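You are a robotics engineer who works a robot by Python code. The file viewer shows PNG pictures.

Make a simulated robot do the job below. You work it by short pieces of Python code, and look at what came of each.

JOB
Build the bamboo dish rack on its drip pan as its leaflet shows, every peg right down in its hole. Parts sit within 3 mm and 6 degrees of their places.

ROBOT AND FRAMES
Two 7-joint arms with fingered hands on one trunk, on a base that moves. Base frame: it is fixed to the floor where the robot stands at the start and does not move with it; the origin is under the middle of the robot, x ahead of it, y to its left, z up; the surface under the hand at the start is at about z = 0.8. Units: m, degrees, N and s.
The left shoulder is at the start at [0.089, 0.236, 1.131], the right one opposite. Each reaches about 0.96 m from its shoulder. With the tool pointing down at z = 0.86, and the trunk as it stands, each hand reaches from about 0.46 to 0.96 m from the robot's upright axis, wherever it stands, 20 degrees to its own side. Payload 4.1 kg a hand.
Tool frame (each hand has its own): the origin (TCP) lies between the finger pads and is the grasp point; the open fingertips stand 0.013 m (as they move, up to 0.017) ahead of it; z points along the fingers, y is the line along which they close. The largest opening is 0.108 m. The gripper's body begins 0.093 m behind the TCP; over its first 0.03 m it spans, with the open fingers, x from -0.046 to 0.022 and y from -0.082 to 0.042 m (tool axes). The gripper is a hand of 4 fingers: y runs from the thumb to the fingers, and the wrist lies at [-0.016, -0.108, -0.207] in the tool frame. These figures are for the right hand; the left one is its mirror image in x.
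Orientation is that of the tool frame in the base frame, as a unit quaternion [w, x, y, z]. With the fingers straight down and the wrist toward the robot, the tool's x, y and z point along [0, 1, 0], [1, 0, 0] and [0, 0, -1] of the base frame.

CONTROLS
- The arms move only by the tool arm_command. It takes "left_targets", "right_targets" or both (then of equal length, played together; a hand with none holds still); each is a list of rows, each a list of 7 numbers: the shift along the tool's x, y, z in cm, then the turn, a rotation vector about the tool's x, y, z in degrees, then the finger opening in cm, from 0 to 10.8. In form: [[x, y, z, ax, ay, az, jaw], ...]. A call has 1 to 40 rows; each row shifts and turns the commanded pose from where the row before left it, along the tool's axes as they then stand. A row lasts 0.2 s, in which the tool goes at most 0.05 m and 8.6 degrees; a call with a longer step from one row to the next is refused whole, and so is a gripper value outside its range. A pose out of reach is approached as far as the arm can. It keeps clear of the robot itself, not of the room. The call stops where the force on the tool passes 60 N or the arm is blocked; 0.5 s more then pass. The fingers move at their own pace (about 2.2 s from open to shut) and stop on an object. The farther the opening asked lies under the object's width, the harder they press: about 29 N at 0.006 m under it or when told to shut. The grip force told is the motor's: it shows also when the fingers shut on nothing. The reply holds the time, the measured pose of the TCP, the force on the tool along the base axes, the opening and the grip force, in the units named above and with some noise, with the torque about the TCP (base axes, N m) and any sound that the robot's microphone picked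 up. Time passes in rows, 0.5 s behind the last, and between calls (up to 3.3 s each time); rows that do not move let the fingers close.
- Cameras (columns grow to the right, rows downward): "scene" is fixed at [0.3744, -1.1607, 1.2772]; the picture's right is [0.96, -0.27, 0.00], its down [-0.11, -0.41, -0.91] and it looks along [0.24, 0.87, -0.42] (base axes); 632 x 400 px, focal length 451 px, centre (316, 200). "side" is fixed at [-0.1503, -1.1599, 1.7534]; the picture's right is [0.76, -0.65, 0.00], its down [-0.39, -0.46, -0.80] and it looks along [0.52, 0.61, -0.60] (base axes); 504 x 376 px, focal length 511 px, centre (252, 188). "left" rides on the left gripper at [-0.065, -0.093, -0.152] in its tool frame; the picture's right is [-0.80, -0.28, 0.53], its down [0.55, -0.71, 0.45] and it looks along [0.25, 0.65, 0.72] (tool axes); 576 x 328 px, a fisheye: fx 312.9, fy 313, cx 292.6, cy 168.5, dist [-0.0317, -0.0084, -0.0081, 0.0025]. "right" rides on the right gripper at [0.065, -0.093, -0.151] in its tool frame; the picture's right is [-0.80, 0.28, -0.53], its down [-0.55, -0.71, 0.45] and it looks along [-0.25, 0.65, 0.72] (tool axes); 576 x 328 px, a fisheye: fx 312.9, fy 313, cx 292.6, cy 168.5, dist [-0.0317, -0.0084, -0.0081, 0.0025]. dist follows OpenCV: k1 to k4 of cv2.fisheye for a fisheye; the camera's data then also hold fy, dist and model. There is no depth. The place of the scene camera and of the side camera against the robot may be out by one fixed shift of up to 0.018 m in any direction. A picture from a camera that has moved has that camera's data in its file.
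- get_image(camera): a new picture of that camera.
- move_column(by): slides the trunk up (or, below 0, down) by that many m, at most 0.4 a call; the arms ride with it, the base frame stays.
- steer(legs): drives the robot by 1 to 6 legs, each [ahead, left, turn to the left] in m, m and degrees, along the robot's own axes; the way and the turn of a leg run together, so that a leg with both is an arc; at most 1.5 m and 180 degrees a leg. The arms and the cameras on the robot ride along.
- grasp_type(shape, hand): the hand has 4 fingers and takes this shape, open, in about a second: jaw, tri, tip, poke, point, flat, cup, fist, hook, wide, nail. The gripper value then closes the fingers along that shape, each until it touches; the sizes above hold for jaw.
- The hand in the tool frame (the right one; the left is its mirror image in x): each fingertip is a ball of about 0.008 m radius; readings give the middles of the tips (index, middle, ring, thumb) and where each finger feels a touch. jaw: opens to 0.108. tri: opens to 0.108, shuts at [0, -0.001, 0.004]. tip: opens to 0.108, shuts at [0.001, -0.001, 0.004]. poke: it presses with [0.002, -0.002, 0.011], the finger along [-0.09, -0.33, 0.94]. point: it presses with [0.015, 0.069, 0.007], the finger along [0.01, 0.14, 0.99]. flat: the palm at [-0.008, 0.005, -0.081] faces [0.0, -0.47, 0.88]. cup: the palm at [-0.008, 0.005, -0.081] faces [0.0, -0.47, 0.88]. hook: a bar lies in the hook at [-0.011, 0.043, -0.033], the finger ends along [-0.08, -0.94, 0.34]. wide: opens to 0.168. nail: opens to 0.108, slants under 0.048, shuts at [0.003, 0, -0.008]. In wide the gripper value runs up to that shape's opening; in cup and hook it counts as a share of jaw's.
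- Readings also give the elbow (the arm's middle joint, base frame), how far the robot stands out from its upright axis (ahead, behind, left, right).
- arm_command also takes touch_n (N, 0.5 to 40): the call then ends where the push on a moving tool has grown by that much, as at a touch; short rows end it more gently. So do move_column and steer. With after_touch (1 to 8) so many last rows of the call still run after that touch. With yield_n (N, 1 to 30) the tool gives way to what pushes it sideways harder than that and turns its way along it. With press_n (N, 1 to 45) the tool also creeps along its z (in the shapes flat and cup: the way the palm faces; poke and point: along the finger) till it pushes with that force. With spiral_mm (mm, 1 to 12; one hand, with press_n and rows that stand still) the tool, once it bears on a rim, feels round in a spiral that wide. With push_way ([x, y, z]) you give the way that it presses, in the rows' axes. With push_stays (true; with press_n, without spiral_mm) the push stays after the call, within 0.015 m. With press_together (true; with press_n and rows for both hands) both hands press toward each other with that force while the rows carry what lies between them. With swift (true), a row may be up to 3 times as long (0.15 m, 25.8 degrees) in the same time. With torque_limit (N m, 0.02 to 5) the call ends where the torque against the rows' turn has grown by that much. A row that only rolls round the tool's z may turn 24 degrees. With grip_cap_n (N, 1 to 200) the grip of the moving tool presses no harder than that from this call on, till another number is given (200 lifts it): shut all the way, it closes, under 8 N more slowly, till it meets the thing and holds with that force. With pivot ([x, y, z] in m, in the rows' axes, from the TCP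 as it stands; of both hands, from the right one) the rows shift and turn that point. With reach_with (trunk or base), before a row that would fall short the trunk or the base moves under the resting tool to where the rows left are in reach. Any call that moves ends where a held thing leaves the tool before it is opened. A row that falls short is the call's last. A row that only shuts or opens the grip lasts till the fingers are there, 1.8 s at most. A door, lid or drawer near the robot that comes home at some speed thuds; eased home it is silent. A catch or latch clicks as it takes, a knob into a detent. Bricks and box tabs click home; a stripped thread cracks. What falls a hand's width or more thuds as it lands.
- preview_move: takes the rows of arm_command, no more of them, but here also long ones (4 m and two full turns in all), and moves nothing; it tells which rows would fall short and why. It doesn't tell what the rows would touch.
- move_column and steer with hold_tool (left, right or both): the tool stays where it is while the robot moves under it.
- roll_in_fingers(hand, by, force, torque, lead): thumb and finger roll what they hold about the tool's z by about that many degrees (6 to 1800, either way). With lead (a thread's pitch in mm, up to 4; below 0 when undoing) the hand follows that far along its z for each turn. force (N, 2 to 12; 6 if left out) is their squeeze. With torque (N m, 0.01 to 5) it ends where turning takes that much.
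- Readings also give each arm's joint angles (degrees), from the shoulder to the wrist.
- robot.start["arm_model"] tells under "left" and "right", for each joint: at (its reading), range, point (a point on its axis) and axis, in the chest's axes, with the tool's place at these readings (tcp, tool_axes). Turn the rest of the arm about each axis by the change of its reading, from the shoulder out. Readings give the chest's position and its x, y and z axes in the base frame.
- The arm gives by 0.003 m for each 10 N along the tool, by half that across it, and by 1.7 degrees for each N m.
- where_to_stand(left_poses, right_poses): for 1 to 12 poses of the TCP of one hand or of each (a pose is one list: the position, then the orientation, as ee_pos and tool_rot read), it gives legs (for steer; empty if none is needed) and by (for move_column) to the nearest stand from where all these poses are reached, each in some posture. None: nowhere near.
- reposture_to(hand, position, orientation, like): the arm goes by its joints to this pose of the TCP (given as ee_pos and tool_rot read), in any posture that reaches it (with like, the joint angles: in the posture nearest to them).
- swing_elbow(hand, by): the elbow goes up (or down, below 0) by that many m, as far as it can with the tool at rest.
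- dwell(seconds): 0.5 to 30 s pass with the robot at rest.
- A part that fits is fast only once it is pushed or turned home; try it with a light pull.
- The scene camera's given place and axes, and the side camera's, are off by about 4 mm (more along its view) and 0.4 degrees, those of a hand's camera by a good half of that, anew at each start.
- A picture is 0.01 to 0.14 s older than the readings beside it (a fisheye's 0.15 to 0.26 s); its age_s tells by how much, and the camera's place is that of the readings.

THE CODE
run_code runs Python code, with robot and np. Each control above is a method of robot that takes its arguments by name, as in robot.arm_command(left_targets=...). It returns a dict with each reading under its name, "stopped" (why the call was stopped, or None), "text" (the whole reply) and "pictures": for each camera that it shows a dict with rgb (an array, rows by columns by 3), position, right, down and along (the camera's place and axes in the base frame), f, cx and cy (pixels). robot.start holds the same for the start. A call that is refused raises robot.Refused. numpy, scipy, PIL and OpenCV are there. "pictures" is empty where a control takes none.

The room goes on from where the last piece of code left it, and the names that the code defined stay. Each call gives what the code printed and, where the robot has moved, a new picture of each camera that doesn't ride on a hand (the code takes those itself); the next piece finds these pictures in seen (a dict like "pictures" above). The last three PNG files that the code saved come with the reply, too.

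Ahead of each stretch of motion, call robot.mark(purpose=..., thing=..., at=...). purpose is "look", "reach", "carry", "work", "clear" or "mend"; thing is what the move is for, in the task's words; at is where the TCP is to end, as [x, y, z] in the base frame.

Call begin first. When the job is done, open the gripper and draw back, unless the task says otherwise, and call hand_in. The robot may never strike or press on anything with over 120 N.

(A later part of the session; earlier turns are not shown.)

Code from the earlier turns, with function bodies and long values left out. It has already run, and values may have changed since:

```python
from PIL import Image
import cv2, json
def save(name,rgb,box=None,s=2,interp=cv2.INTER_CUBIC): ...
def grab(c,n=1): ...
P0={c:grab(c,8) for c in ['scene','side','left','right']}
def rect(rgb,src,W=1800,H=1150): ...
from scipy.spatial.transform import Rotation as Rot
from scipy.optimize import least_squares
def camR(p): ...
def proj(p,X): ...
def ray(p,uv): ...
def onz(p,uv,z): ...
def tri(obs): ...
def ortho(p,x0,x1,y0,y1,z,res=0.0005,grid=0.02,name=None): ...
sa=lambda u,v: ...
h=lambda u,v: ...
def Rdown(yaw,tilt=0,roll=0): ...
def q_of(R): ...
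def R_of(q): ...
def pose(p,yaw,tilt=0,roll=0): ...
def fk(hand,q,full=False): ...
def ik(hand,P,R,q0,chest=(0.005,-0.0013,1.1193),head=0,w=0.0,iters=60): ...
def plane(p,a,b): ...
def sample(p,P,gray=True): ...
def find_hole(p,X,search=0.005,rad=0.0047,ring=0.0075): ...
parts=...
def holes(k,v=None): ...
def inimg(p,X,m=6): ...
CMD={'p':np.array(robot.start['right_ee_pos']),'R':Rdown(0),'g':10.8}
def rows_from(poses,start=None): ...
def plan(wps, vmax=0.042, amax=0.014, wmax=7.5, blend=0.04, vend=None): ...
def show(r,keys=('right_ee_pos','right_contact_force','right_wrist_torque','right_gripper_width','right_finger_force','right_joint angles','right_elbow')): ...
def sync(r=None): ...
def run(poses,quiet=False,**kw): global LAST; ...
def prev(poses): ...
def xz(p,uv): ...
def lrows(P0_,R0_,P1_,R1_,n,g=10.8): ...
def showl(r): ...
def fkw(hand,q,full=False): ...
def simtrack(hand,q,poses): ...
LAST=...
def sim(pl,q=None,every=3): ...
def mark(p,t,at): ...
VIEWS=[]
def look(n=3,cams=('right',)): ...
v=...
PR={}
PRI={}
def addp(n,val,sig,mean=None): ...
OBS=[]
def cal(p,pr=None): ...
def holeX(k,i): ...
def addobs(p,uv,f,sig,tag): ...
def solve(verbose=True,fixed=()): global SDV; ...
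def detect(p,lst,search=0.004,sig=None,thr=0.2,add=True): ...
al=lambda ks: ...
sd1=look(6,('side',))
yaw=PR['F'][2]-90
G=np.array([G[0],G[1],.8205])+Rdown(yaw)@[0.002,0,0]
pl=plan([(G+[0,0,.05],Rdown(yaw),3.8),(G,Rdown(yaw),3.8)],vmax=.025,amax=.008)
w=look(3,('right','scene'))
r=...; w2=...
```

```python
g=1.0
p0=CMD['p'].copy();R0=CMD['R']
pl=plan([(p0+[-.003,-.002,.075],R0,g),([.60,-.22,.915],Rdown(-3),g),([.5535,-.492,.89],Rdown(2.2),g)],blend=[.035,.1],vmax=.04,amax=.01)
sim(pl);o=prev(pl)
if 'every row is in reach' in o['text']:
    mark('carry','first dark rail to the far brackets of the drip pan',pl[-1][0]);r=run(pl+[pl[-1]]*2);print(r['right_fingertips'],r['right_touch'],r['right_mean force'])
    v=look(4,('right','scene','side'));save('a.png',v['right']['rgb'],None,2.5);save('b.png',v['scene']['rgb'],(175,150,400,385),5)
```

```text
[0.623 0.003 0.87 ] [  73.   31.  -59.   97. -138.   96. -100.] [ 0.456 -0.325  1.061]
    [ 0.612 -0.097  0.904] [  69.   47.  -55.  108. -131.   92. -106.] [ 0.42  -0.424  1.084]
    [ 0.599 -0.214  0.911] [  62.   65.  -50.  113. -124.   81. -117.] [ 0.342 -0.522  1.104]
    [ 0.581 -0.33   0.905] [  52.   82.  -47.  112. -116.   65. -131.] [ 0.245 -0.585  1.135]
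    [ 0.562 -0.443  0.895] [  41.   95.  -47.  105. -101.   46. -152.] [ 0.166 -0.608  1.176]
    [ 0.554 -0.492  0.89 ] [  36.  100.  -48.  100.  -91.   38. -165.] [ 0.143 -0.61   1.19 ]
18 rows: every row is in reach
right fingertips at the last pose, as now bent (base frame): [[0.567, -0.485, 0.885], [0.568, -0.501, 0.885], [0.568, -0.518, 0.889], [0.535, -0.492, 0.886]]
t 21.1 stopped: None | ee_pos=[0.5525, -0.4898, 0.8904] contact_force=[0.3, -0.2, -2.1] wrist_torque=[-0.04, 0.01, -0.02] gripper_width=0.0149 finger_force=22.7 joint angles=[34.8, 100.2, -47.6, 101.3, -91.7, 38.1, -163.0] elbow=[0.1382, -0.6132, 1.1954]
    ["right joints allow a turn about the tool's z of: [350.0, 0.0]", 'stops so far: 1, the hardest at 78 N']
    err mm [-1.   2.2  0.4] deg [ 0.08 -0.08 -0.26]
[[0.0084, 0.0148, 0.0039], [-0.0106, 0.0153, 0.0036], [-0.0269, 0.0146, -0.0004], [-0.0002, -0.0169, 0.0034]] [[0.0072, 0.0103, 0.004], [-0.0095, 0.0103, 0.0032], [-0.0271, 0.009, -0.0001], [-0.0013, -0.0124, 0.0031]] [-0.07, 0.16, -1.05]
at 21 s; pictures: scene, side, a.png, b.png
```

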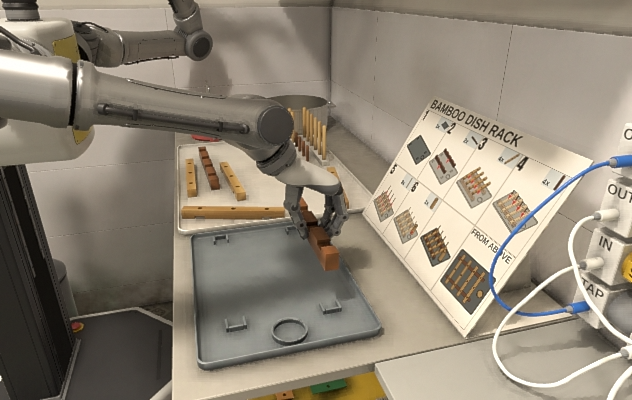

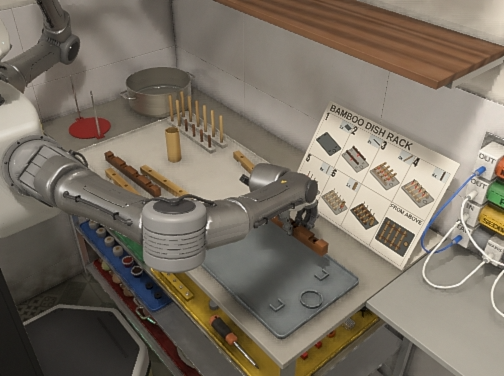

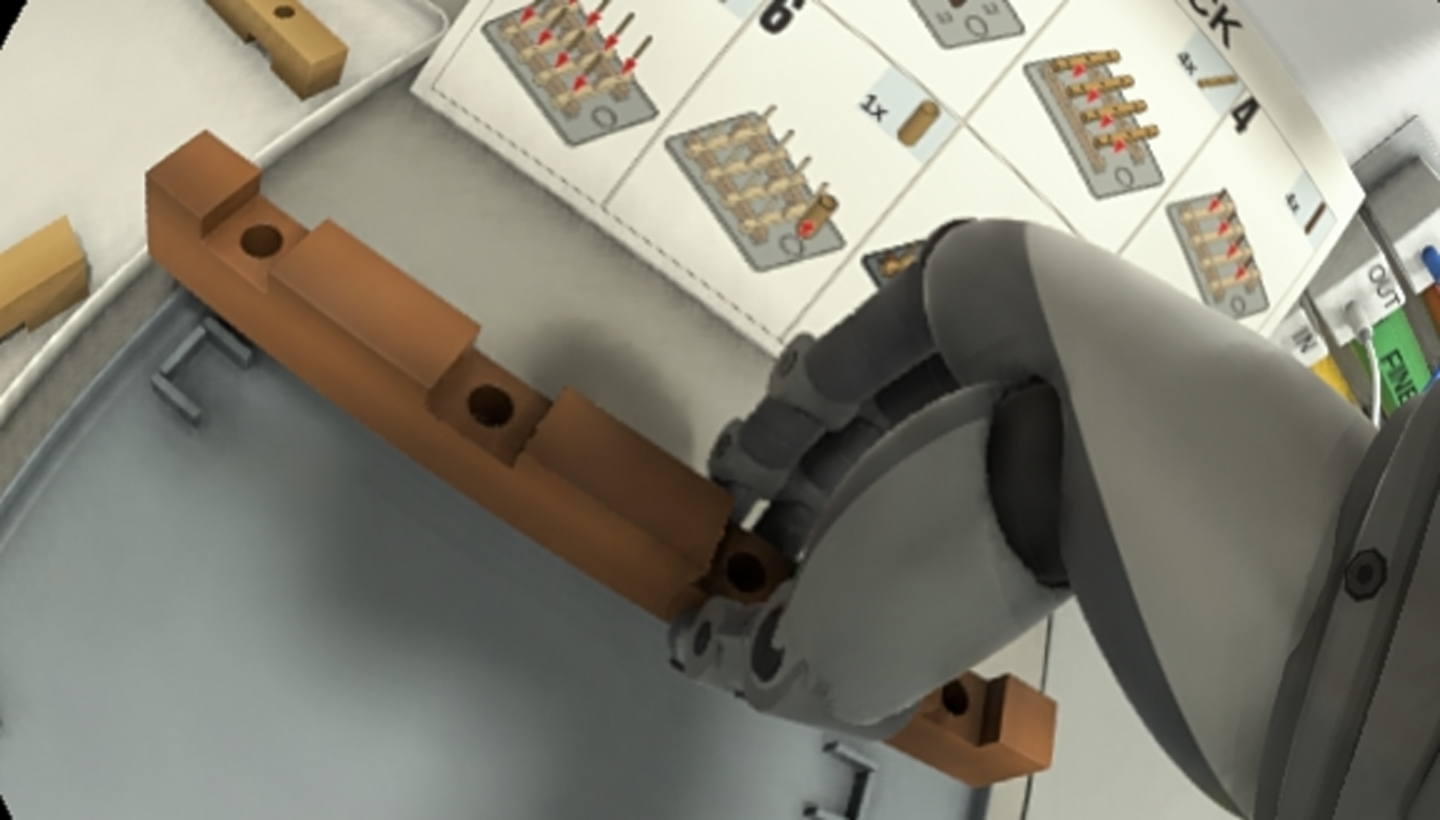

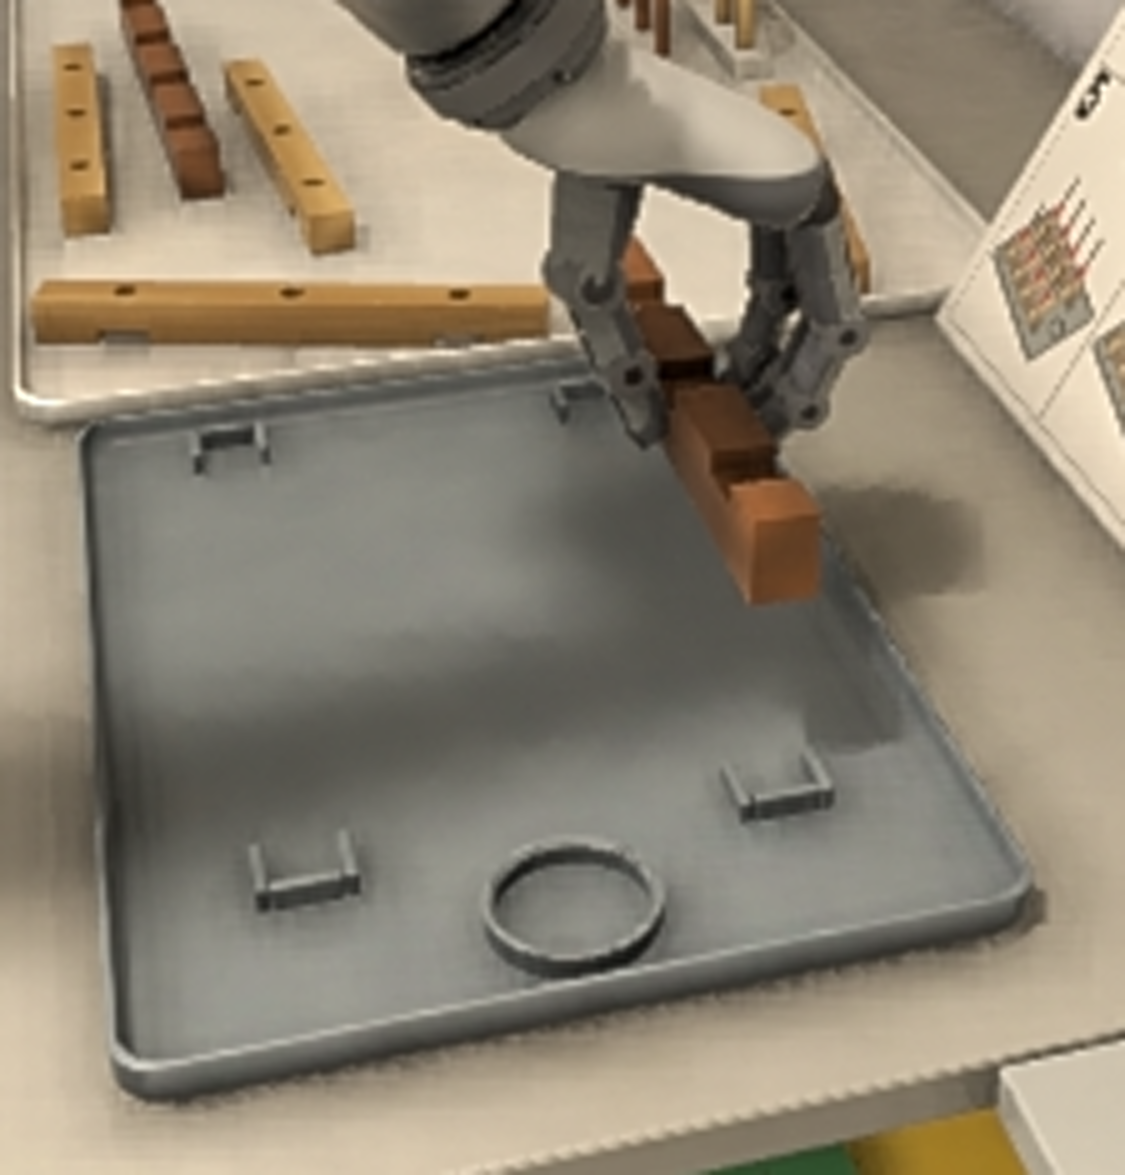

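```python
def zoom(p,box,s,name=None,pts=None,segs=None,gain=1.0,ticks=True):
    a=np.clip(np.asarray(p['rgb'])*gain,0,255).astype(np.uint8)[box[1]:box[3],box[0]:box[2]]
    a=np.ascontiguousarray(cv2.resize(a,None,fx=s,fy=s,interpolation=cv2.INTER_CUBIC))
    T=lambda uv:tuple(int(round(x*16)) for x in ((np.array(uv)-box[:2])*s-.5))
    if ticks:
        st=10 if box[2]-box[0]<200 else 20
        for u in range(-(-box[0]//st)*st,box[2],st): cv2.line(a,((u-box[0])*s,0),((u-box[0])*s,8),(255,0,0));cv2.putText(a,str(u),((u-box[0])*s+2,18),0,.4,(255,0,0))
        for u in range(-(-box[1]//st)*st,box[3],st): cv2.line(a,(0,(u-box[1])*s),(8,(u-box[1])*s),(255,0,0));cv2.putText(a,str(u),(10,(u-box[1])*s+4),0,.4,(255,0,0))
    q=cal(p)
    for A,B in (segs if segs is not None else []):
        uv=proj(q,np.linspace(A,B,12))
        for i in range(11): cv2.line(a,T(uv[i]),T(uv[i+1]),(0,255,255),1,cv2.LINE_AA,4)
    for X in (pts if pts is not None else []):
        uv=proj(q,X) if len(X)==3 else X;cv2.circle(a,T(uv),2*16,(0,255,0),-1,cv2.LINE_AA,4)
    if name: Image.fromarray(a).save(name)
    return a
def cat(ims,name):
    H=max(i.shape[0] for i in ims);Image.fromarray(np.hstack([np.pad(i,((0,H-i.shape[0]),(0,6),(0,0))) for i in ims])).save(name)
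zoom(v['right'],(45,40,155,180),9,'a.png',gain=1.4);
zoom(v['right'],(310,255,430,328),11,'b.png',gain=1.4);
cat([zoom(v['scene'],(310,235,350,325),12,gain=1.2),zoom(v['side'],(295,220,340,290),14,gain=1.2)],'c.png')
```

```text
at 21 s; pictures: a.png, b.png, c.png
```

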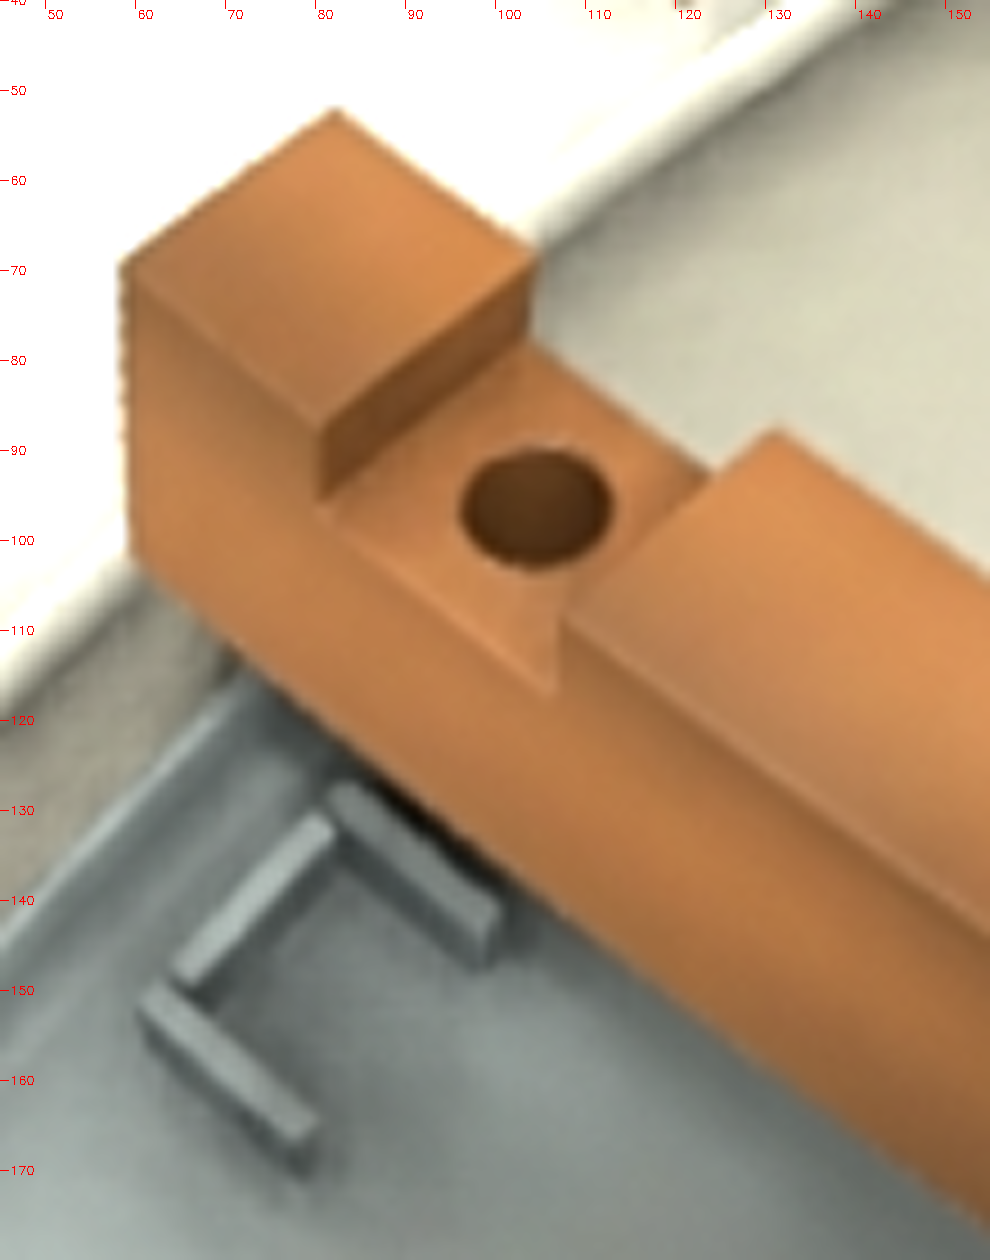

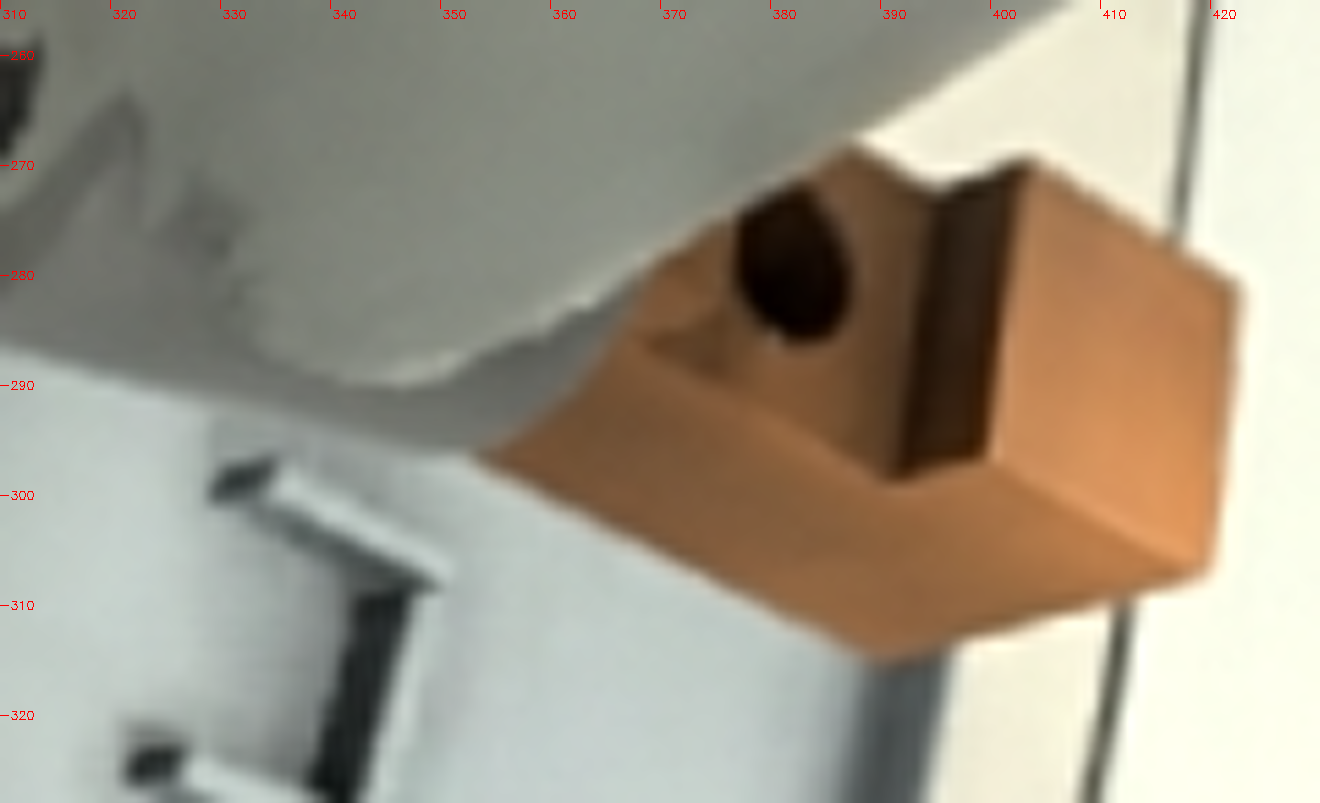

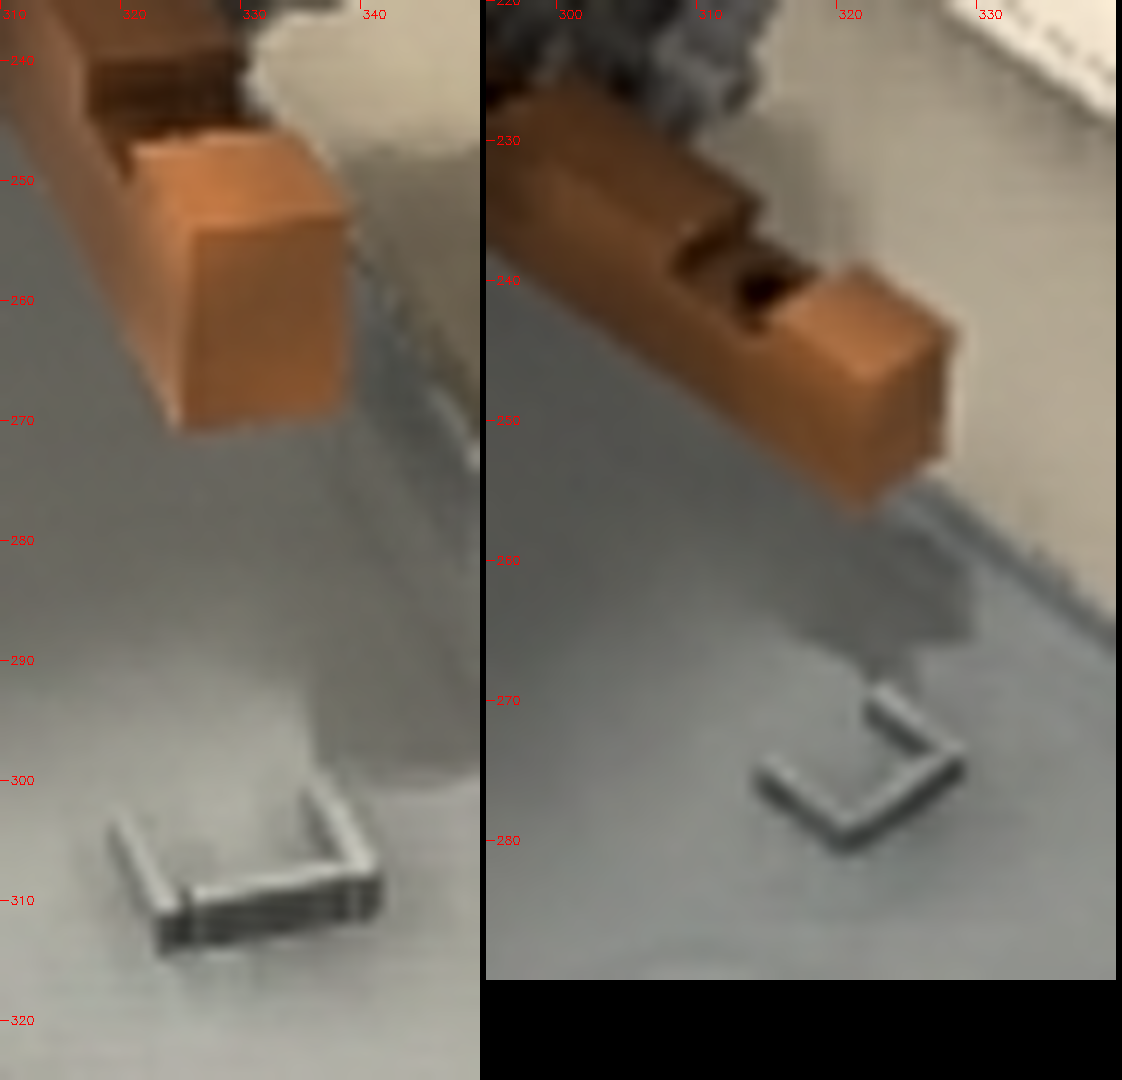

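```python
addp('raildim',[.14,.011,.006,-.024,.0118],[.003,.001,.002,.003,.001])
addp('pan',[.478,-.458,0,.809],[.01,.01,2,.004]);addp('brk',[.0137,.123,.1445,.143],[.002,.004,.004,.004])
def T6(x,loc): # pose: xyz + rotvec(deg); local axes: x across, y along, z up
    return np.array(x[:3])+Rot.from_rotvec(x[3:6],degrees=True).apply(loc)
def railpt(n,w,u,z):
    def f(pr):
        HL,HW,top,bot,nw=pr['raildim']
        uu=u[0]*HL if len(u)==1 else (-.105+.07*u[0]+u[1]*nw)
        return T6(pr[n],[w*HW,uu,{'t':top,'b':bot,'f':0}[z]])
    return f
def panX(pr,loc):
    x,y,a,z=pr['pan'];return np.array([x,y,z])+Rot.from_euler('z',a,degrees=True).apply(loc)
def brkpt(slot,end,w,k):
    def f(pr):
        a,b0,b1,be=pr['brk'];return panX(pr,[slot*.075+w*a,end*{0:b0,1:b1,2:be}[k],0])
    return f
addp('R1',[.553,-.457,.897,0,0,0],[.02]*3+[5]*3)
def picks(p,box,s,lst,sig=.5,xo=0):
    for uv,f in lst: addobs(p,(np.array(uv)-[xo,0]+.5)/s+box,f,sig,uv)
n='R1';H=v['right']
picks(H,(45,40),9,[((335,105),railpt(n,1,(1,),'t')),((117,264),railpt(n,-1,(1,),'t')),((129,556),railpt(n,-1,(1,),'b')),((541,256),railpt(n,1,(3,1),'t')),((319,430),railpt(n,-1,(3,1),'t')),((321,502),railpt(n,-1,(3,1),'f')),((530,338),railpt(n,1,(3,1),'f')),((778,424),railpt(n,1,(3,-1),'t')),((562,616),railpt(n,-1,(3,-1),'t')),((556,697),railpt(n,-1,(3,-1),'f')),((537,508),railpt(n,0,(3,0),'f')),
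 ((336,786),brkpt(1,1,1,1)),((494,919),brkpt(1,1,1,0)),((147,991),brkpt(1,1,-1,1)),((308,1137),brkpt(1,1,-1,0)),((254,899),brkpt(1,1,0,2))])
picks(H,(310,255),11,[((1243,284),railpt(n,1,(-1,),'t')),((1212,574),railpt(n,-1,(-1,),'t')),((880,667),railpt(n,-1,(-1,),'b')),((1031,154),railpt(n,1,(0,-1),'t')),((991,460),railpt(n,-1,(0,-1),'t')),((893,482),railpt(n,-1,(0,-1),'f')),((932,192),railpt(n,1,(0,-1),'f')),((793,263),railpt(n,0,(0,0),'f')),
 ((272,473),brkpt(1,-1,1,0)),((450,577),brkpt(1,-1,1,1)),((183,765),brkpt(1,-1,-1,0))])
picks(H,(0,0),2.5,[((491,405),railpt(n,0,(2,0),'f')),((745,573),railpt(n,0,(1,0),'f'))])
picks(v['scene'],(310,235),12,[((192,230),railpt(n,-1,(-1,),'t')),((350,213),railpt(n,1,(-1,),'t')),((181,436),railpt(n,-1,(-1,),'b')),((343,417),railpt(n,1,(-1,),'b')),((115,812),brkpt(1,-1,-1,0)),((172,909),brkpt(1,-1,-1,1)),((312,783),brkpt(1,-1,1,0)),((373,875),brkpt(1,-1,1,1))],.4)
picks(v['side'],(295,220),14,[((862,380),railpt(n,-1,(-1,),'t')),((953,326),railpt(n,1,(-1,),'t')),((860,520),railpt(n,-1,(-1,),'b')),((943,455),railpt(n,1,(-1,),'b')),((762,288),railpt(n,0,(0,0),'f')),((768,757),brkpt(1,-1,-1,0)),((845,826),brkpt(1,-1,-1,1)),((876,688),brkpt(1,-1,1,0)),((958,757),brkpt(1,-1,1,1))],.45,486)
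detect(H,[('D',0)])
solve(['cam_right','cam_scene','pan','brk','raildim','R1','zs','zr'])
def brksegs(pr=None):
    pr=pr or PR;o=[]
    for s in(-1,1):
        for e in(-1,1):
            for w_ in(-1,1): o.append((brkpt(s,e,w_,0)(pr),brkpt(s,e,w_,1)(pr)))
            o.append((brkpt(s,e,-.8,2)(pr),brkpt(s,e,.8,2)(pr)))
    return o
cat([zoom(v['scene'],(205,228,240,252),16,gain=1.3),zoom(v['scene'],(218,312,256,340),16,gain=1.2)],'a.png')
cat([zoom(sd1,(195,232,225,258),16,gain=1.3),zoom(sd1,(262,293,292,318),16,gain=1.3),zoom(sd1,(245,208,275,232),16,gain=1.3)],'b.png')
zoom(v['scene'],(185,210,390,375),7,'c.png',segs=brksegs());
```

```text
chi2 58.9 n 170
   cam_right [ 0.0001  0.      0.0007  0.1206  0.2784 -0.0105] +- [0.0013 0.0013 0.0012 0.1416 0.1195 0.0986]
   cam_scene [-0.007   0.0056  0.0058 -0.1728 -0.3041 -0.1413] +- [0.002  0.0019 0.0023 0.098  0.1009 0.099 ]
   zs [0.8268] +- [0.0013]
   zr [0.827] +- [0.0012]
   raildim [ 0.1398  0.0108  0.0079 -0.0219  0.0118] +- [0.0003 0.0001 0.0002 0.0004 0.0001]
   pan [ 0.4739 -0.467  -0.145   0.813 ] +- [0.0014 0.0014 0.144  0.0013]
   brk [0.0138 0.1229 0.1446 0.1428] +- [0.0002 0.0003 0.0004 0.0006]
   R1 [ 0.5518 -0.4592  0.8942 -2.3247  1.847  -0.2151] +- [0.0013 0.0013 0.0012 0.1597 0.4495 0.1448]
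at 21 s; pictures: a.png, b.png, c.png
```

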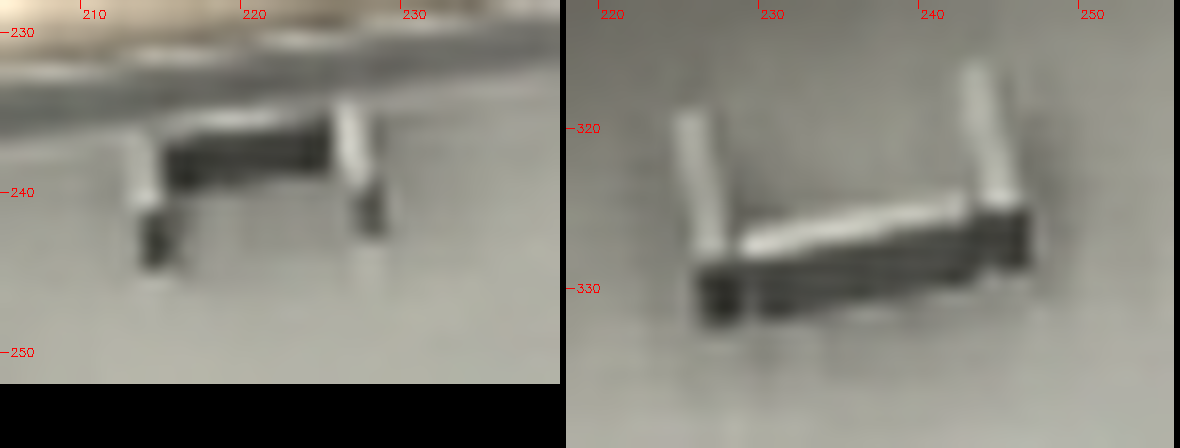

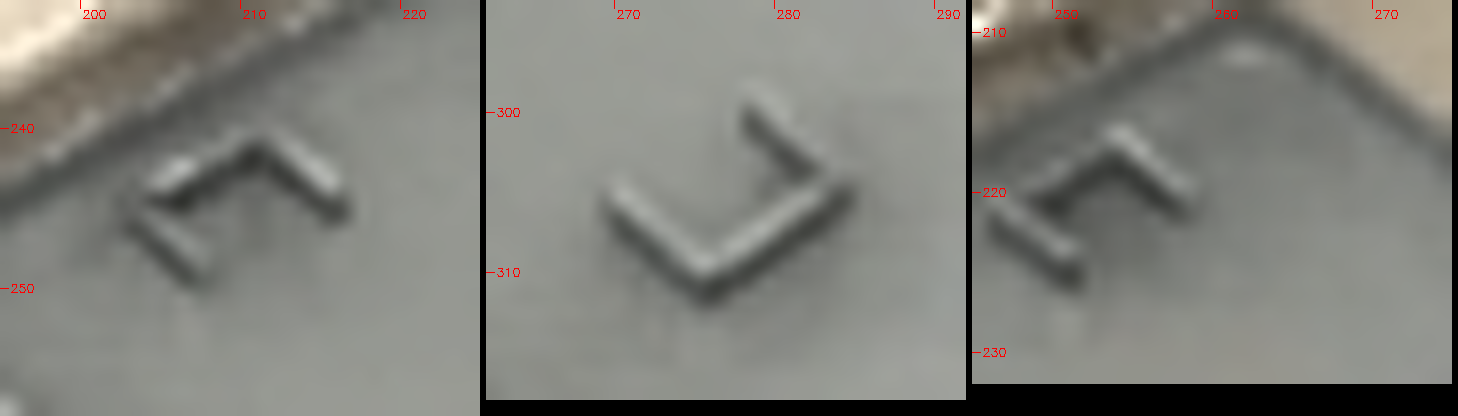

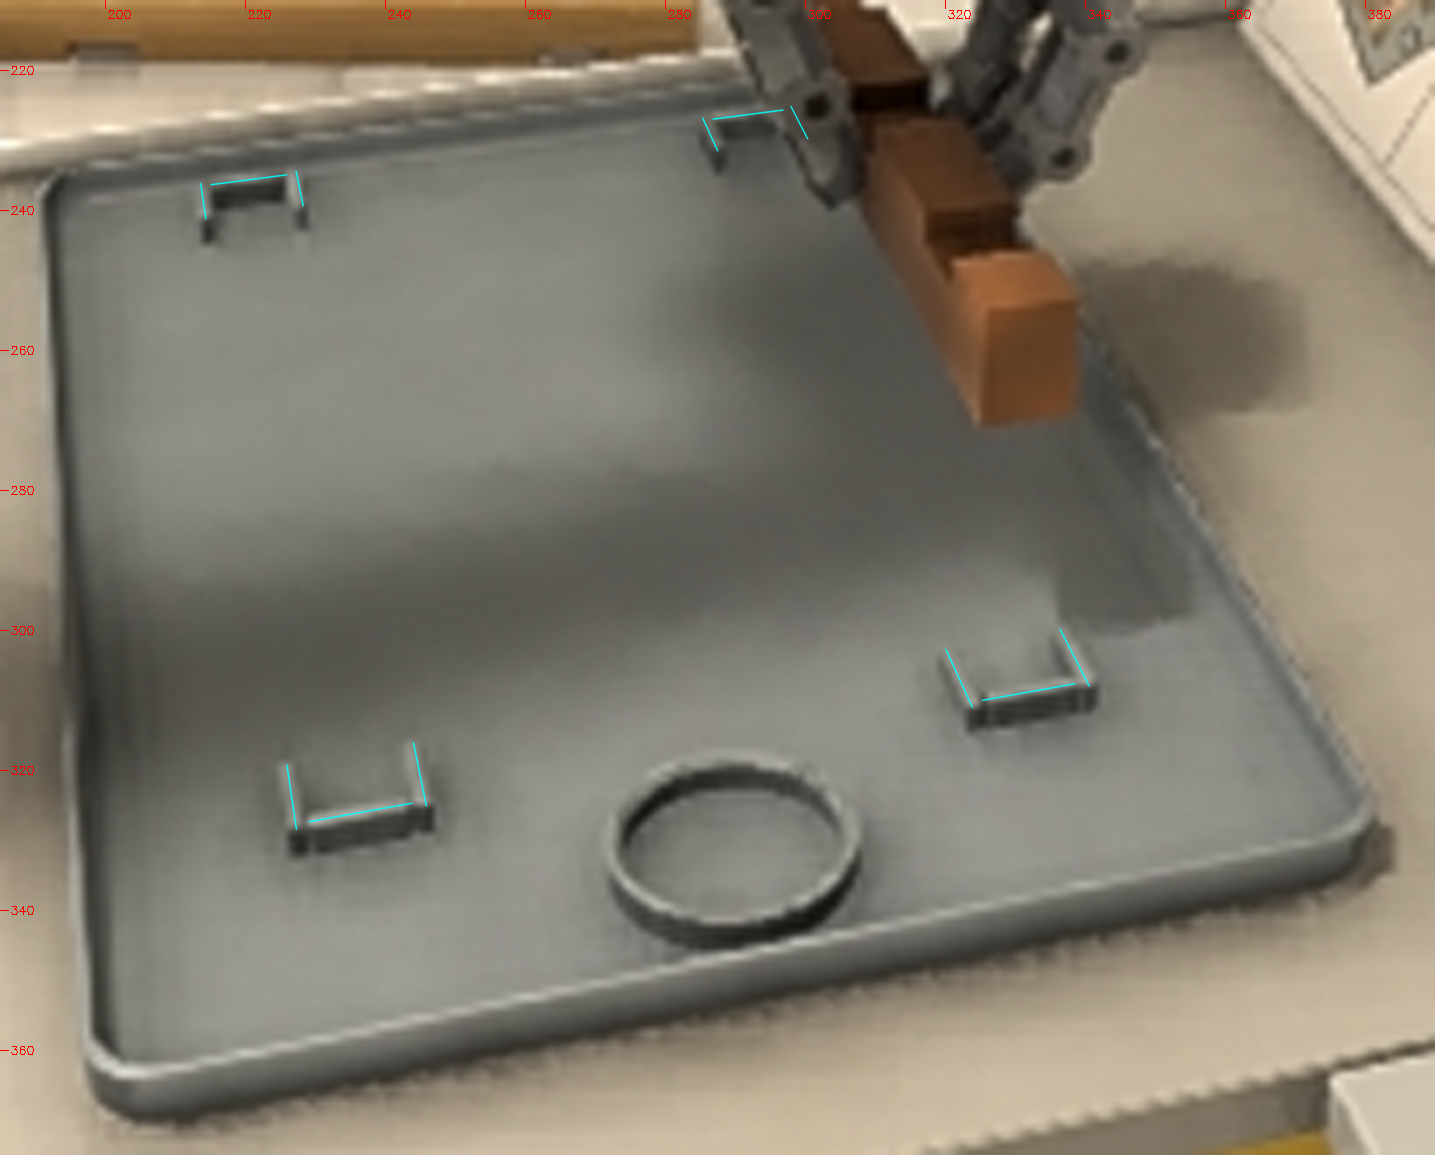

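```python
picks(v['scene'],(205,228),16,[((141,130),brkpt(-1,1,-1,1)),((150,210),brkpt(-1,1,-1,0)),((345,100),brkpt(-1,1,1,1)),((360,186),brkpt(-1,1,1,0))],.4)
picks(v['scene'],(218,312),16,[((689,110),brkpt(-1,-1,-1,0)),((712,264),brkpt(-1,-1,-1,1)),((975,62),brkpt(-1,-1,1,0)),((1003,208),brkpt(-1,-1,1,1))],.4,566)
solve(['cam_right','pan','brk','R1'])
def move_part(x,tgt_p,tgt_R):
    Rp=Rot.from_rotvec(x[3:6],degrees=True).as_matrix();D=tgt_R@Rp.T
    return np.array(tgt_p)+D@(CMD['p']-x[:3]),D@CMD['R']
def Rz(a): return Rot.from_euler('z',a,degrees=True).as_matrix()
t=panX(PR,[.075,0,0]);t[2]=PR['pan'][3]+.004+.022
P,R=move_part(PR['R1'],t,Rz(PR['pan'][2]));print(P)
pl=plan([(P,R,g)],vmax=.02,amax=.007);sim(pl);o=prev(pl)
if 'every row is in reach' in o['text']:
    r=run(pl+[pl[-1]]*3);print(r['right_mean force'])
    v=look(4,('right','scene','side'))
    Dm=R@np.linalg.inv(pl[0][1])
    addp('R1b',np.r_[t,0,0,PR['pan'][2]],[.02]*3+[5]*3)
def railsegs(n):
    o=[]
    for w_ in(-1,1):
        for z in 'tb': o.append((railpt(n,w_,(1,),z)(PR),railpt(n,w_,(-1,),z)(PR)))
        for e in(-1,1): o.append((railpt(n,w_,(e,),'t')(PR),railpt(n,w_,(e,),'b')(PR)))
    for e in(-1,1):
        for z in 'tb': o.append((railpt(n,1,(e,),z)(PR),railpt(n,-1,(e,),z)(PR)))
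    return o
zoom(v['right'],(40,35,150,145),10,'a.png',gain=1.4);
zoom(v['right'],(340,255,440,328),11,'b.png',gain=1.4);
cat([zoom(v['scene'],(305,270,350,325),14,gain=1.2),zoom(v['side'],(300,245,340,290),16,gain=1.2)],'c.png')
```

```text
chi2 64.8 n 186
   cam_right [0.0002 0.0001 0.0007 0.1061 0.2662 0.009 ] +- [0.0013 0.0013 0.0012 0.1255 0.1143 0.0844]
   pan [ 0.4737 -0.4671 -0.1199  0.8134] +- [0.0014 0.0014 0.1051 0.0013]
   brk [0.0137 0.1227 0.1444 0.1426] +- [0.0001 0.0003 0.0003 0.0006]
   R1 [ 0.5517 -0.4593  0.8943 -2.3485  1.836  -0.2022] +- [0.0013 0.0013 0.0012 0.1535 0.4468 0.1314]
[ 0.5507 -0.4998  0.8339]
    [ 0.552 -0.496  0.862] [  32.   98.  -49.   99.  -91.   34. -165.] [ 0.143 -0.613  1.18 ]
    [ 0.551 -0.5    0.834] [  29.   97.  -50.   98.  -91.   29. -167.] [ 0.144 -0.615  1.167]
6 rows: every row is in reach
right fingertips at the last pose, as now bent (base frame): [[0.564, -0.491, 0.83], [0.565, -0.509, 0.829], [0.566, -0.526, 0.833], [0.533, -0.5, 0.83]]
t 23.4 stopped: None | ee_pos=[0.5492, -0.4993, 0.8338] contact_force=[0.1, -0.6, -1.1] wrist_torque=[-0.05, 0.01, -0.01] gripper_width=0.0154 finger_force=25.7 joint angles=[29.0, 97.5, -49.7, 98.7, -91.7, 28.5, -165.5] elbow=[0.1429, -0.6148, 1.1704]
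    ["right joints allow a turn about the tool's z of: [0.0, 0.0]", 'stops so far: 1, the hardest at 78 N']
    err mm [-1.5  0.5 -0.1] deg [-0.04  0.1  -0.09]
[-0.05, 0.07, -0.61]
at 23 s; pictures: scene, side, a.png, b.png, c.png
```

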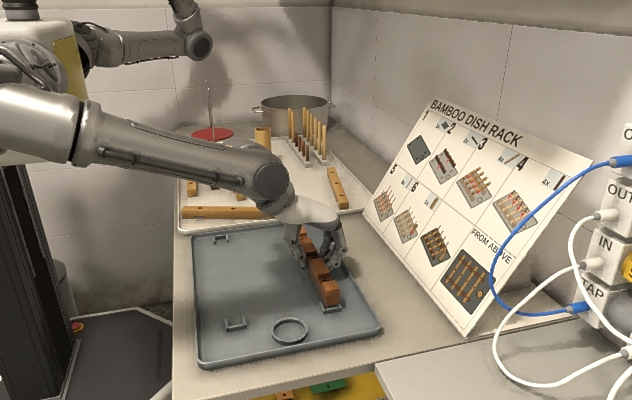

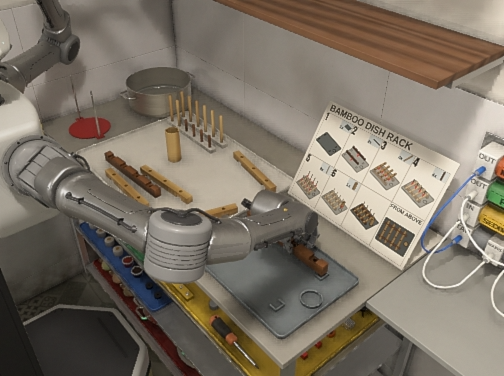

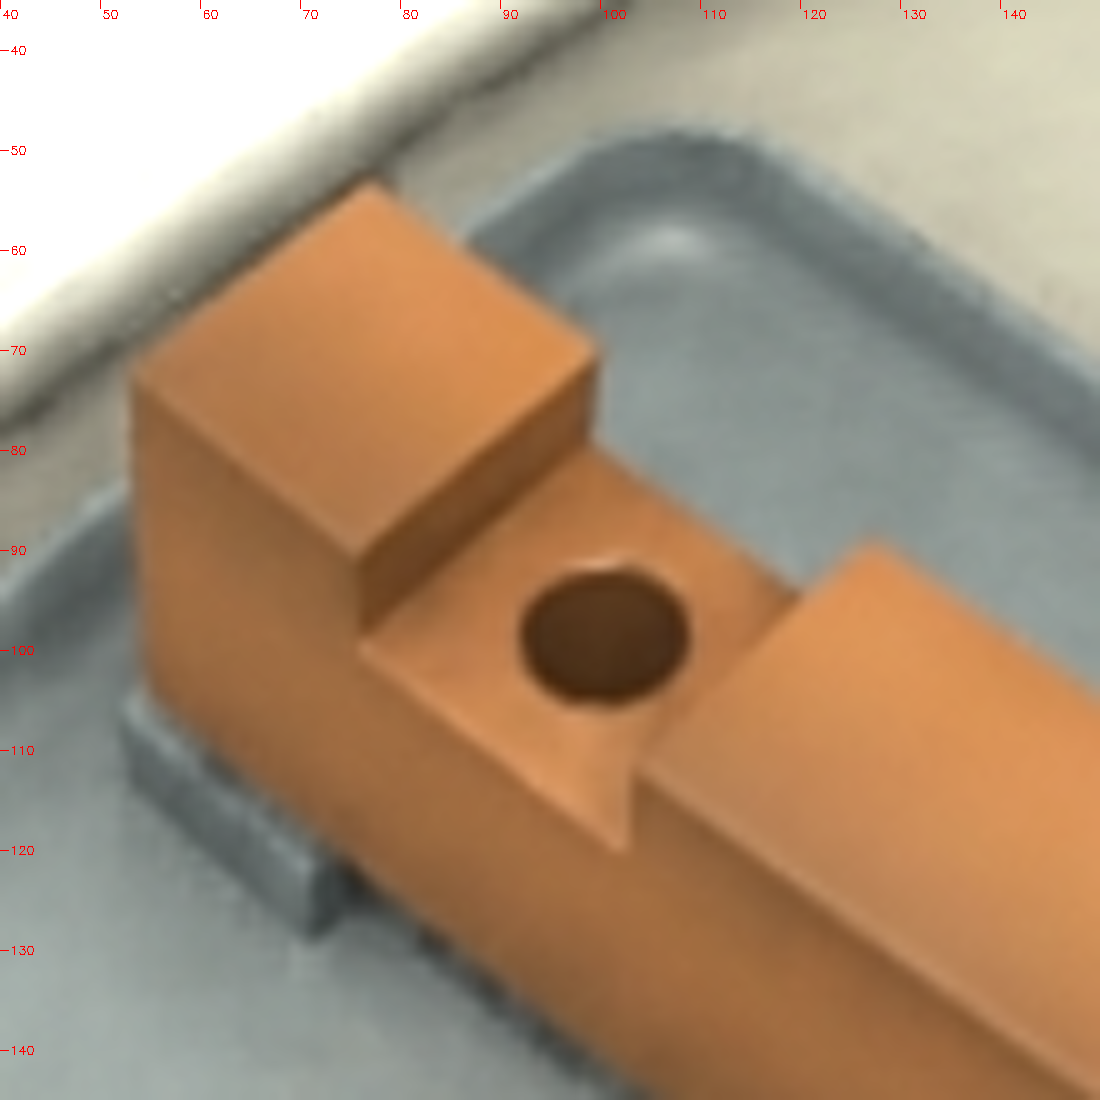

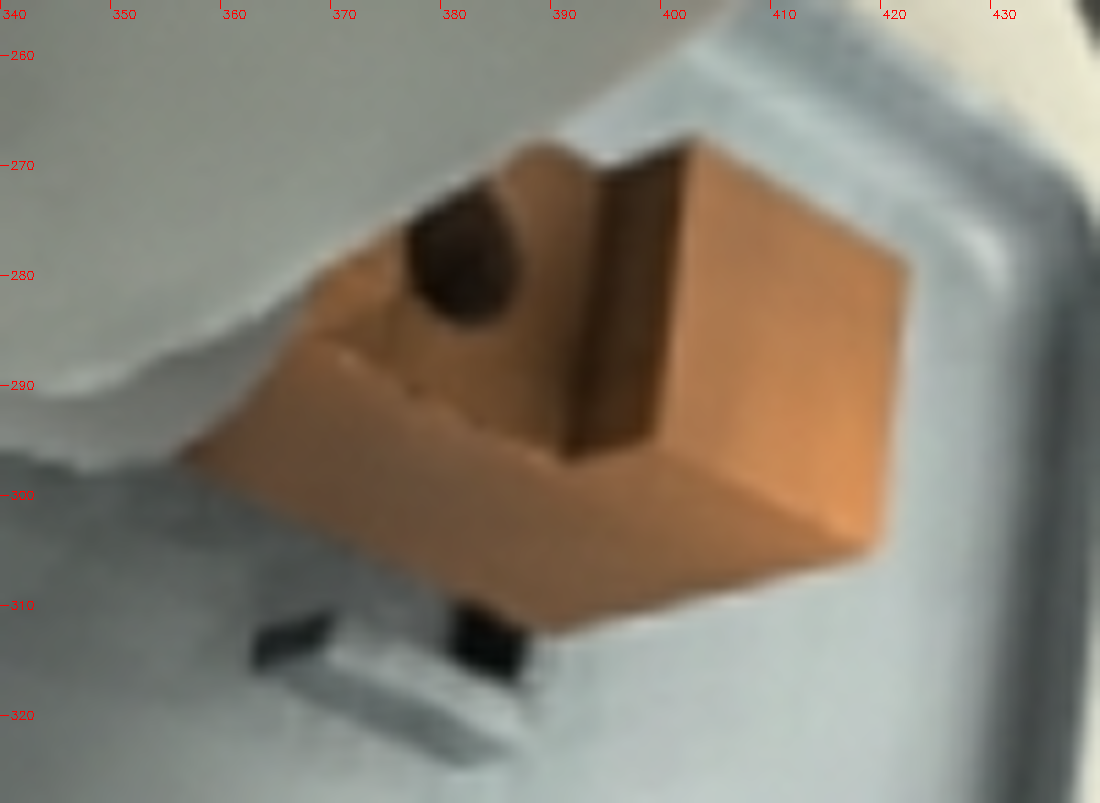

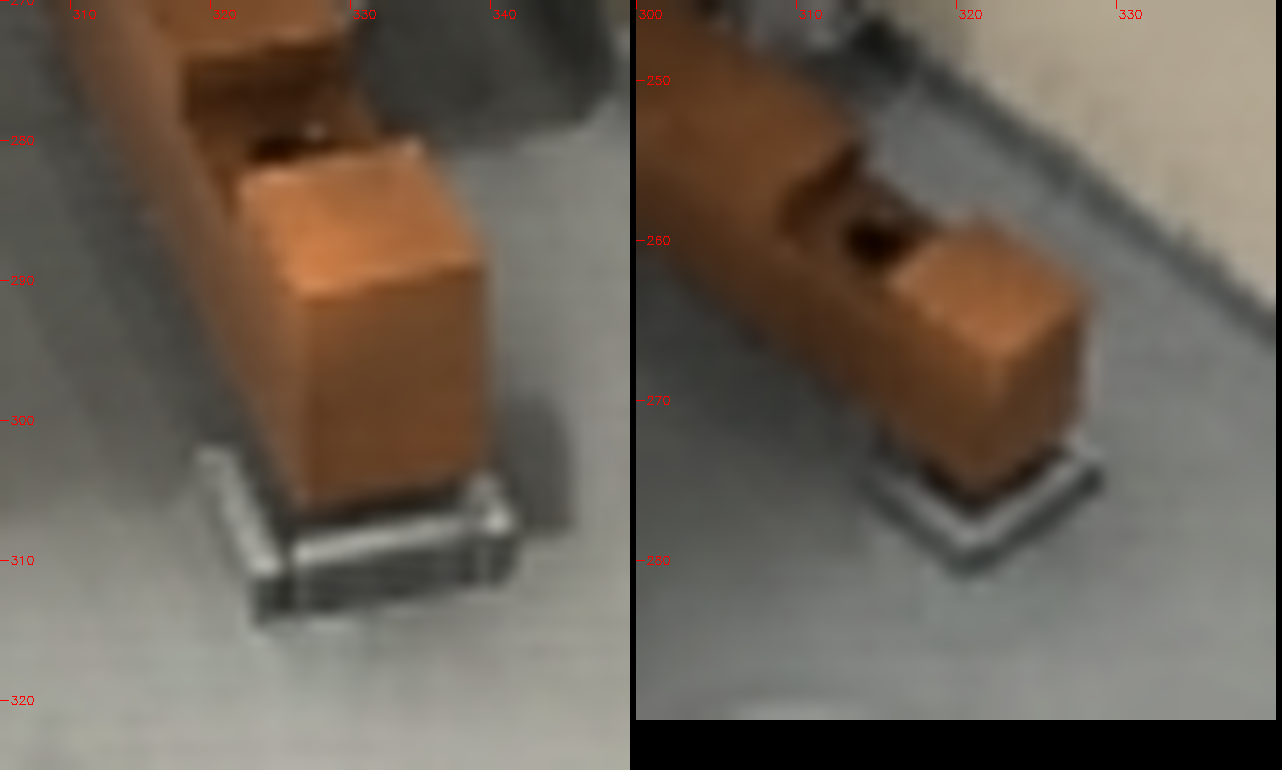

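```python
n='R1b';H=v['right']
picks(H,(40,35),10,[((371,178),railpt(n,1,(1,),'t')),((129,374),railpt(n,-1,(1,),'t')),((143,682),railpt(n,-1,(1,),'b')),((602,350),railpt(n,1,(3,1),'t')),((356,559),railpt(n,-1,(3,1),'t')),((359,640),railpt(n,-1,(3,1),'f')),((590,440),railpt(n,1,(3,1),'f')),((872,534),railpt(n,1,(3,-1),'t')),((633,763),railpt(n,-1,(3,-1),'t')),((626,856),railpt(n,-1,(3,-1),'f')),((605,637),railpt(n,0,(3,0),'f')),
 ((129,702),brkpt(1,1,-1,1)),((320,873),brkpt(1,1,-1,0))])
picks(H,(340,255),11,[((911,265),railpt(n,1,(-1,),'t')),((880,549),railpt(n,-1,(-1,),'t')),((550,638),railpt(n,-1,(-1,),'b')),((699,131),railpt(n,1,(0,-1),'t')),((658,442),railpt(n,-1,(0,-1),'t')),((563,465),railpt(n,-1,(0,-1),'f')),((600,170),railpt(n,1,(0,-1),'f')),((462,250),railpt(n,0,(0,0),'f')),
 ((332,636),brkpt(1,-1,-1,0)),((524,728),brkpt(1,-1,-1,1))])
picks(v['scene'],(305,270),14,[((306,293),railpt(n,-1,(-1,),'t')),((490,263),railpt(n,1,(-1,),'t')),((300,513),railpt(n,-1,(-1,),'b')),((483,485),railpt(n,1,(-1,),'b')),((208,452),brkpt(1,-1,-1,0)),((268,571),brkpt(1,-1,-1,1)),((503,530),brkpt(1,-1,1,1))],.4)
picks(v['side'],(300,245),16,[((999,353),railpt(n,-1,(-1,),'t')),((1095,294),railpt(n,1,(-1,),'t')),((985,497),railpt(n,-1,(-1,),'b')),((878,241),railpt(n,0,(0,0),'f')),((968,548),brkpt(1,-1,-1,1)),((1097,464),brkpt(1,-1,1,1))],.45,636)
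solve(['cam_right','pan','brk','R1b'])
def relpan(X): 
    x,y,a,z=PR['pan'];return Rz(a).T@(np.array(X)-[x,y,z])
for e in(1,-1): print(e,np.round(1000*(relpan(railpt(n,0,(e,),'b')(PR))-[.075,e*.14,0]),1))
print(LAST['right_fingertips'],LAST['right_touch'])
```

```text
chi2 106.3 n 258
   cam_right [-0.0001  0.      0.0007  0.1165  0.2452  0.002 ] +- [0.0013 0.0013 0.0012 0.1182 0.1086 0.0811]
   pan [ 0.4739 -0.4677 -0.0364  0.8137] +- [0.0013 0.0013 0.098  0.0012]
   brk [0.0136 0.1225 0.1441 0.1426] +- [0.0001 0.0003 0.0003 0.0006]
   R1b [ 0.5477 -0.4682  0.8407  0.4213 -0.554   1.5221] +- [0.0013 0.0013 0.0012 0.1723 0.4409 0.145 ]
   out 14 (332, 636) [-1.26  0.04]
1 [-4.8 -0.6  6.4]
-1 [ 2.8 -0.   4.3]
[[0.0102, 0.0137, 0.0041], [-0.0106, 0.0153, 0.0036], [-0.0283, 0.015, -0.0003], [-0.0002, -0.0169, 0.0034]] [[0.0106, 0.0095, 0.0032], [-0.0108, 0.0104, 0.0028], [-0.0281, 0.0092, 0.0005], [-0.0005, -0.012, 0.0034]]
at 23 s; pictures: none, as the robot has not moved
```

```python
OBS[:]=[o for o in OBS if o[4]!=(332,636)]
t=panX(PR,[.075,0,0]);t[2]=PR['pan'][3]+.003+.022
P,R=move_part(PR['R1b'],t,Rz(PR['pan'][2]-.15));print(P)
pl=[(CMD['p']*.5+P*.5,CMD['R']@Rot.from_rotvec(.5*Rot.from_matrix(CMD['R'].T@R).as_rotvec()).as_matrix(),g),(P,R,g)]+[(P-[0,0,dz],R,g) for dz in (.001,.003,.005,.007,.009,.011,.013,.015)]
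o=prev(pl)
r=run(pl,touch_n=2.5);print(r['right_fingertips'])
v=look(4,('right','scene','side'))
zoom(v['right'],(40,35,150,145),10,'a.png',gain=1.4);
zoom(v['right'],(340,255,440,328),11,'b.png',gain=1.4);
cat([zoom(v['scene'],(305,270,350,325),14,gain=1.2),zoom(v['side'],(300,245,340,290),16,gain=1.2)],'c.png')
```

```text
[ 0.5509 -0.4994  0.832 ]
10 rows: every row is in reach
right fingertips at the last pose, as now bent (base frame): [[0.564, -0.489, 0.813], [0.565, -0.509, 0.812], [0.566, -0.527, 0.816], [0.533, -0.499, 0.813]]
t 25.0 stopped: stopped in row 6 (right hand): the force on the tool changed by as much as was asked; the commanded pose now lies on the row's line, as far along as the tool got | ee_pos=[0.5497, -0.4988, 0.8302] contact_force=[0.0, -0.8, 0.1] wrist_torque=[-0.04, -0.01, 0.02] gripper_width=0.0154 finger_force=27.1 joint angles=[29.8, 97.0, -49.8, 98.9, -94.9, 30.3, -161.5] elbow=[0.1431, -0.617, 1.168]
    ["right joints allow a turn about the tool's z of: [340.0, 0.0]", 'stops so far: 1, the hardest at 78 N', "stopped in row 6 (right hand): the force on the tool changed by as much as was asked; the commanded pose now lies on the row's line, as far along as the tool got"]
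    err mm [-1.2  0.6 13.2] deg [0.15 0.14 0.24]
[[0.0069, 0.0154, 0.0041], [-0.0096, 0.0152, 0.004], [-0.027, 0.0154, 0.0001], [-0.0002, -0.0169, 0.0034]]
at 25 s; pictures: scene, side, a.png, b.png, c.png
```

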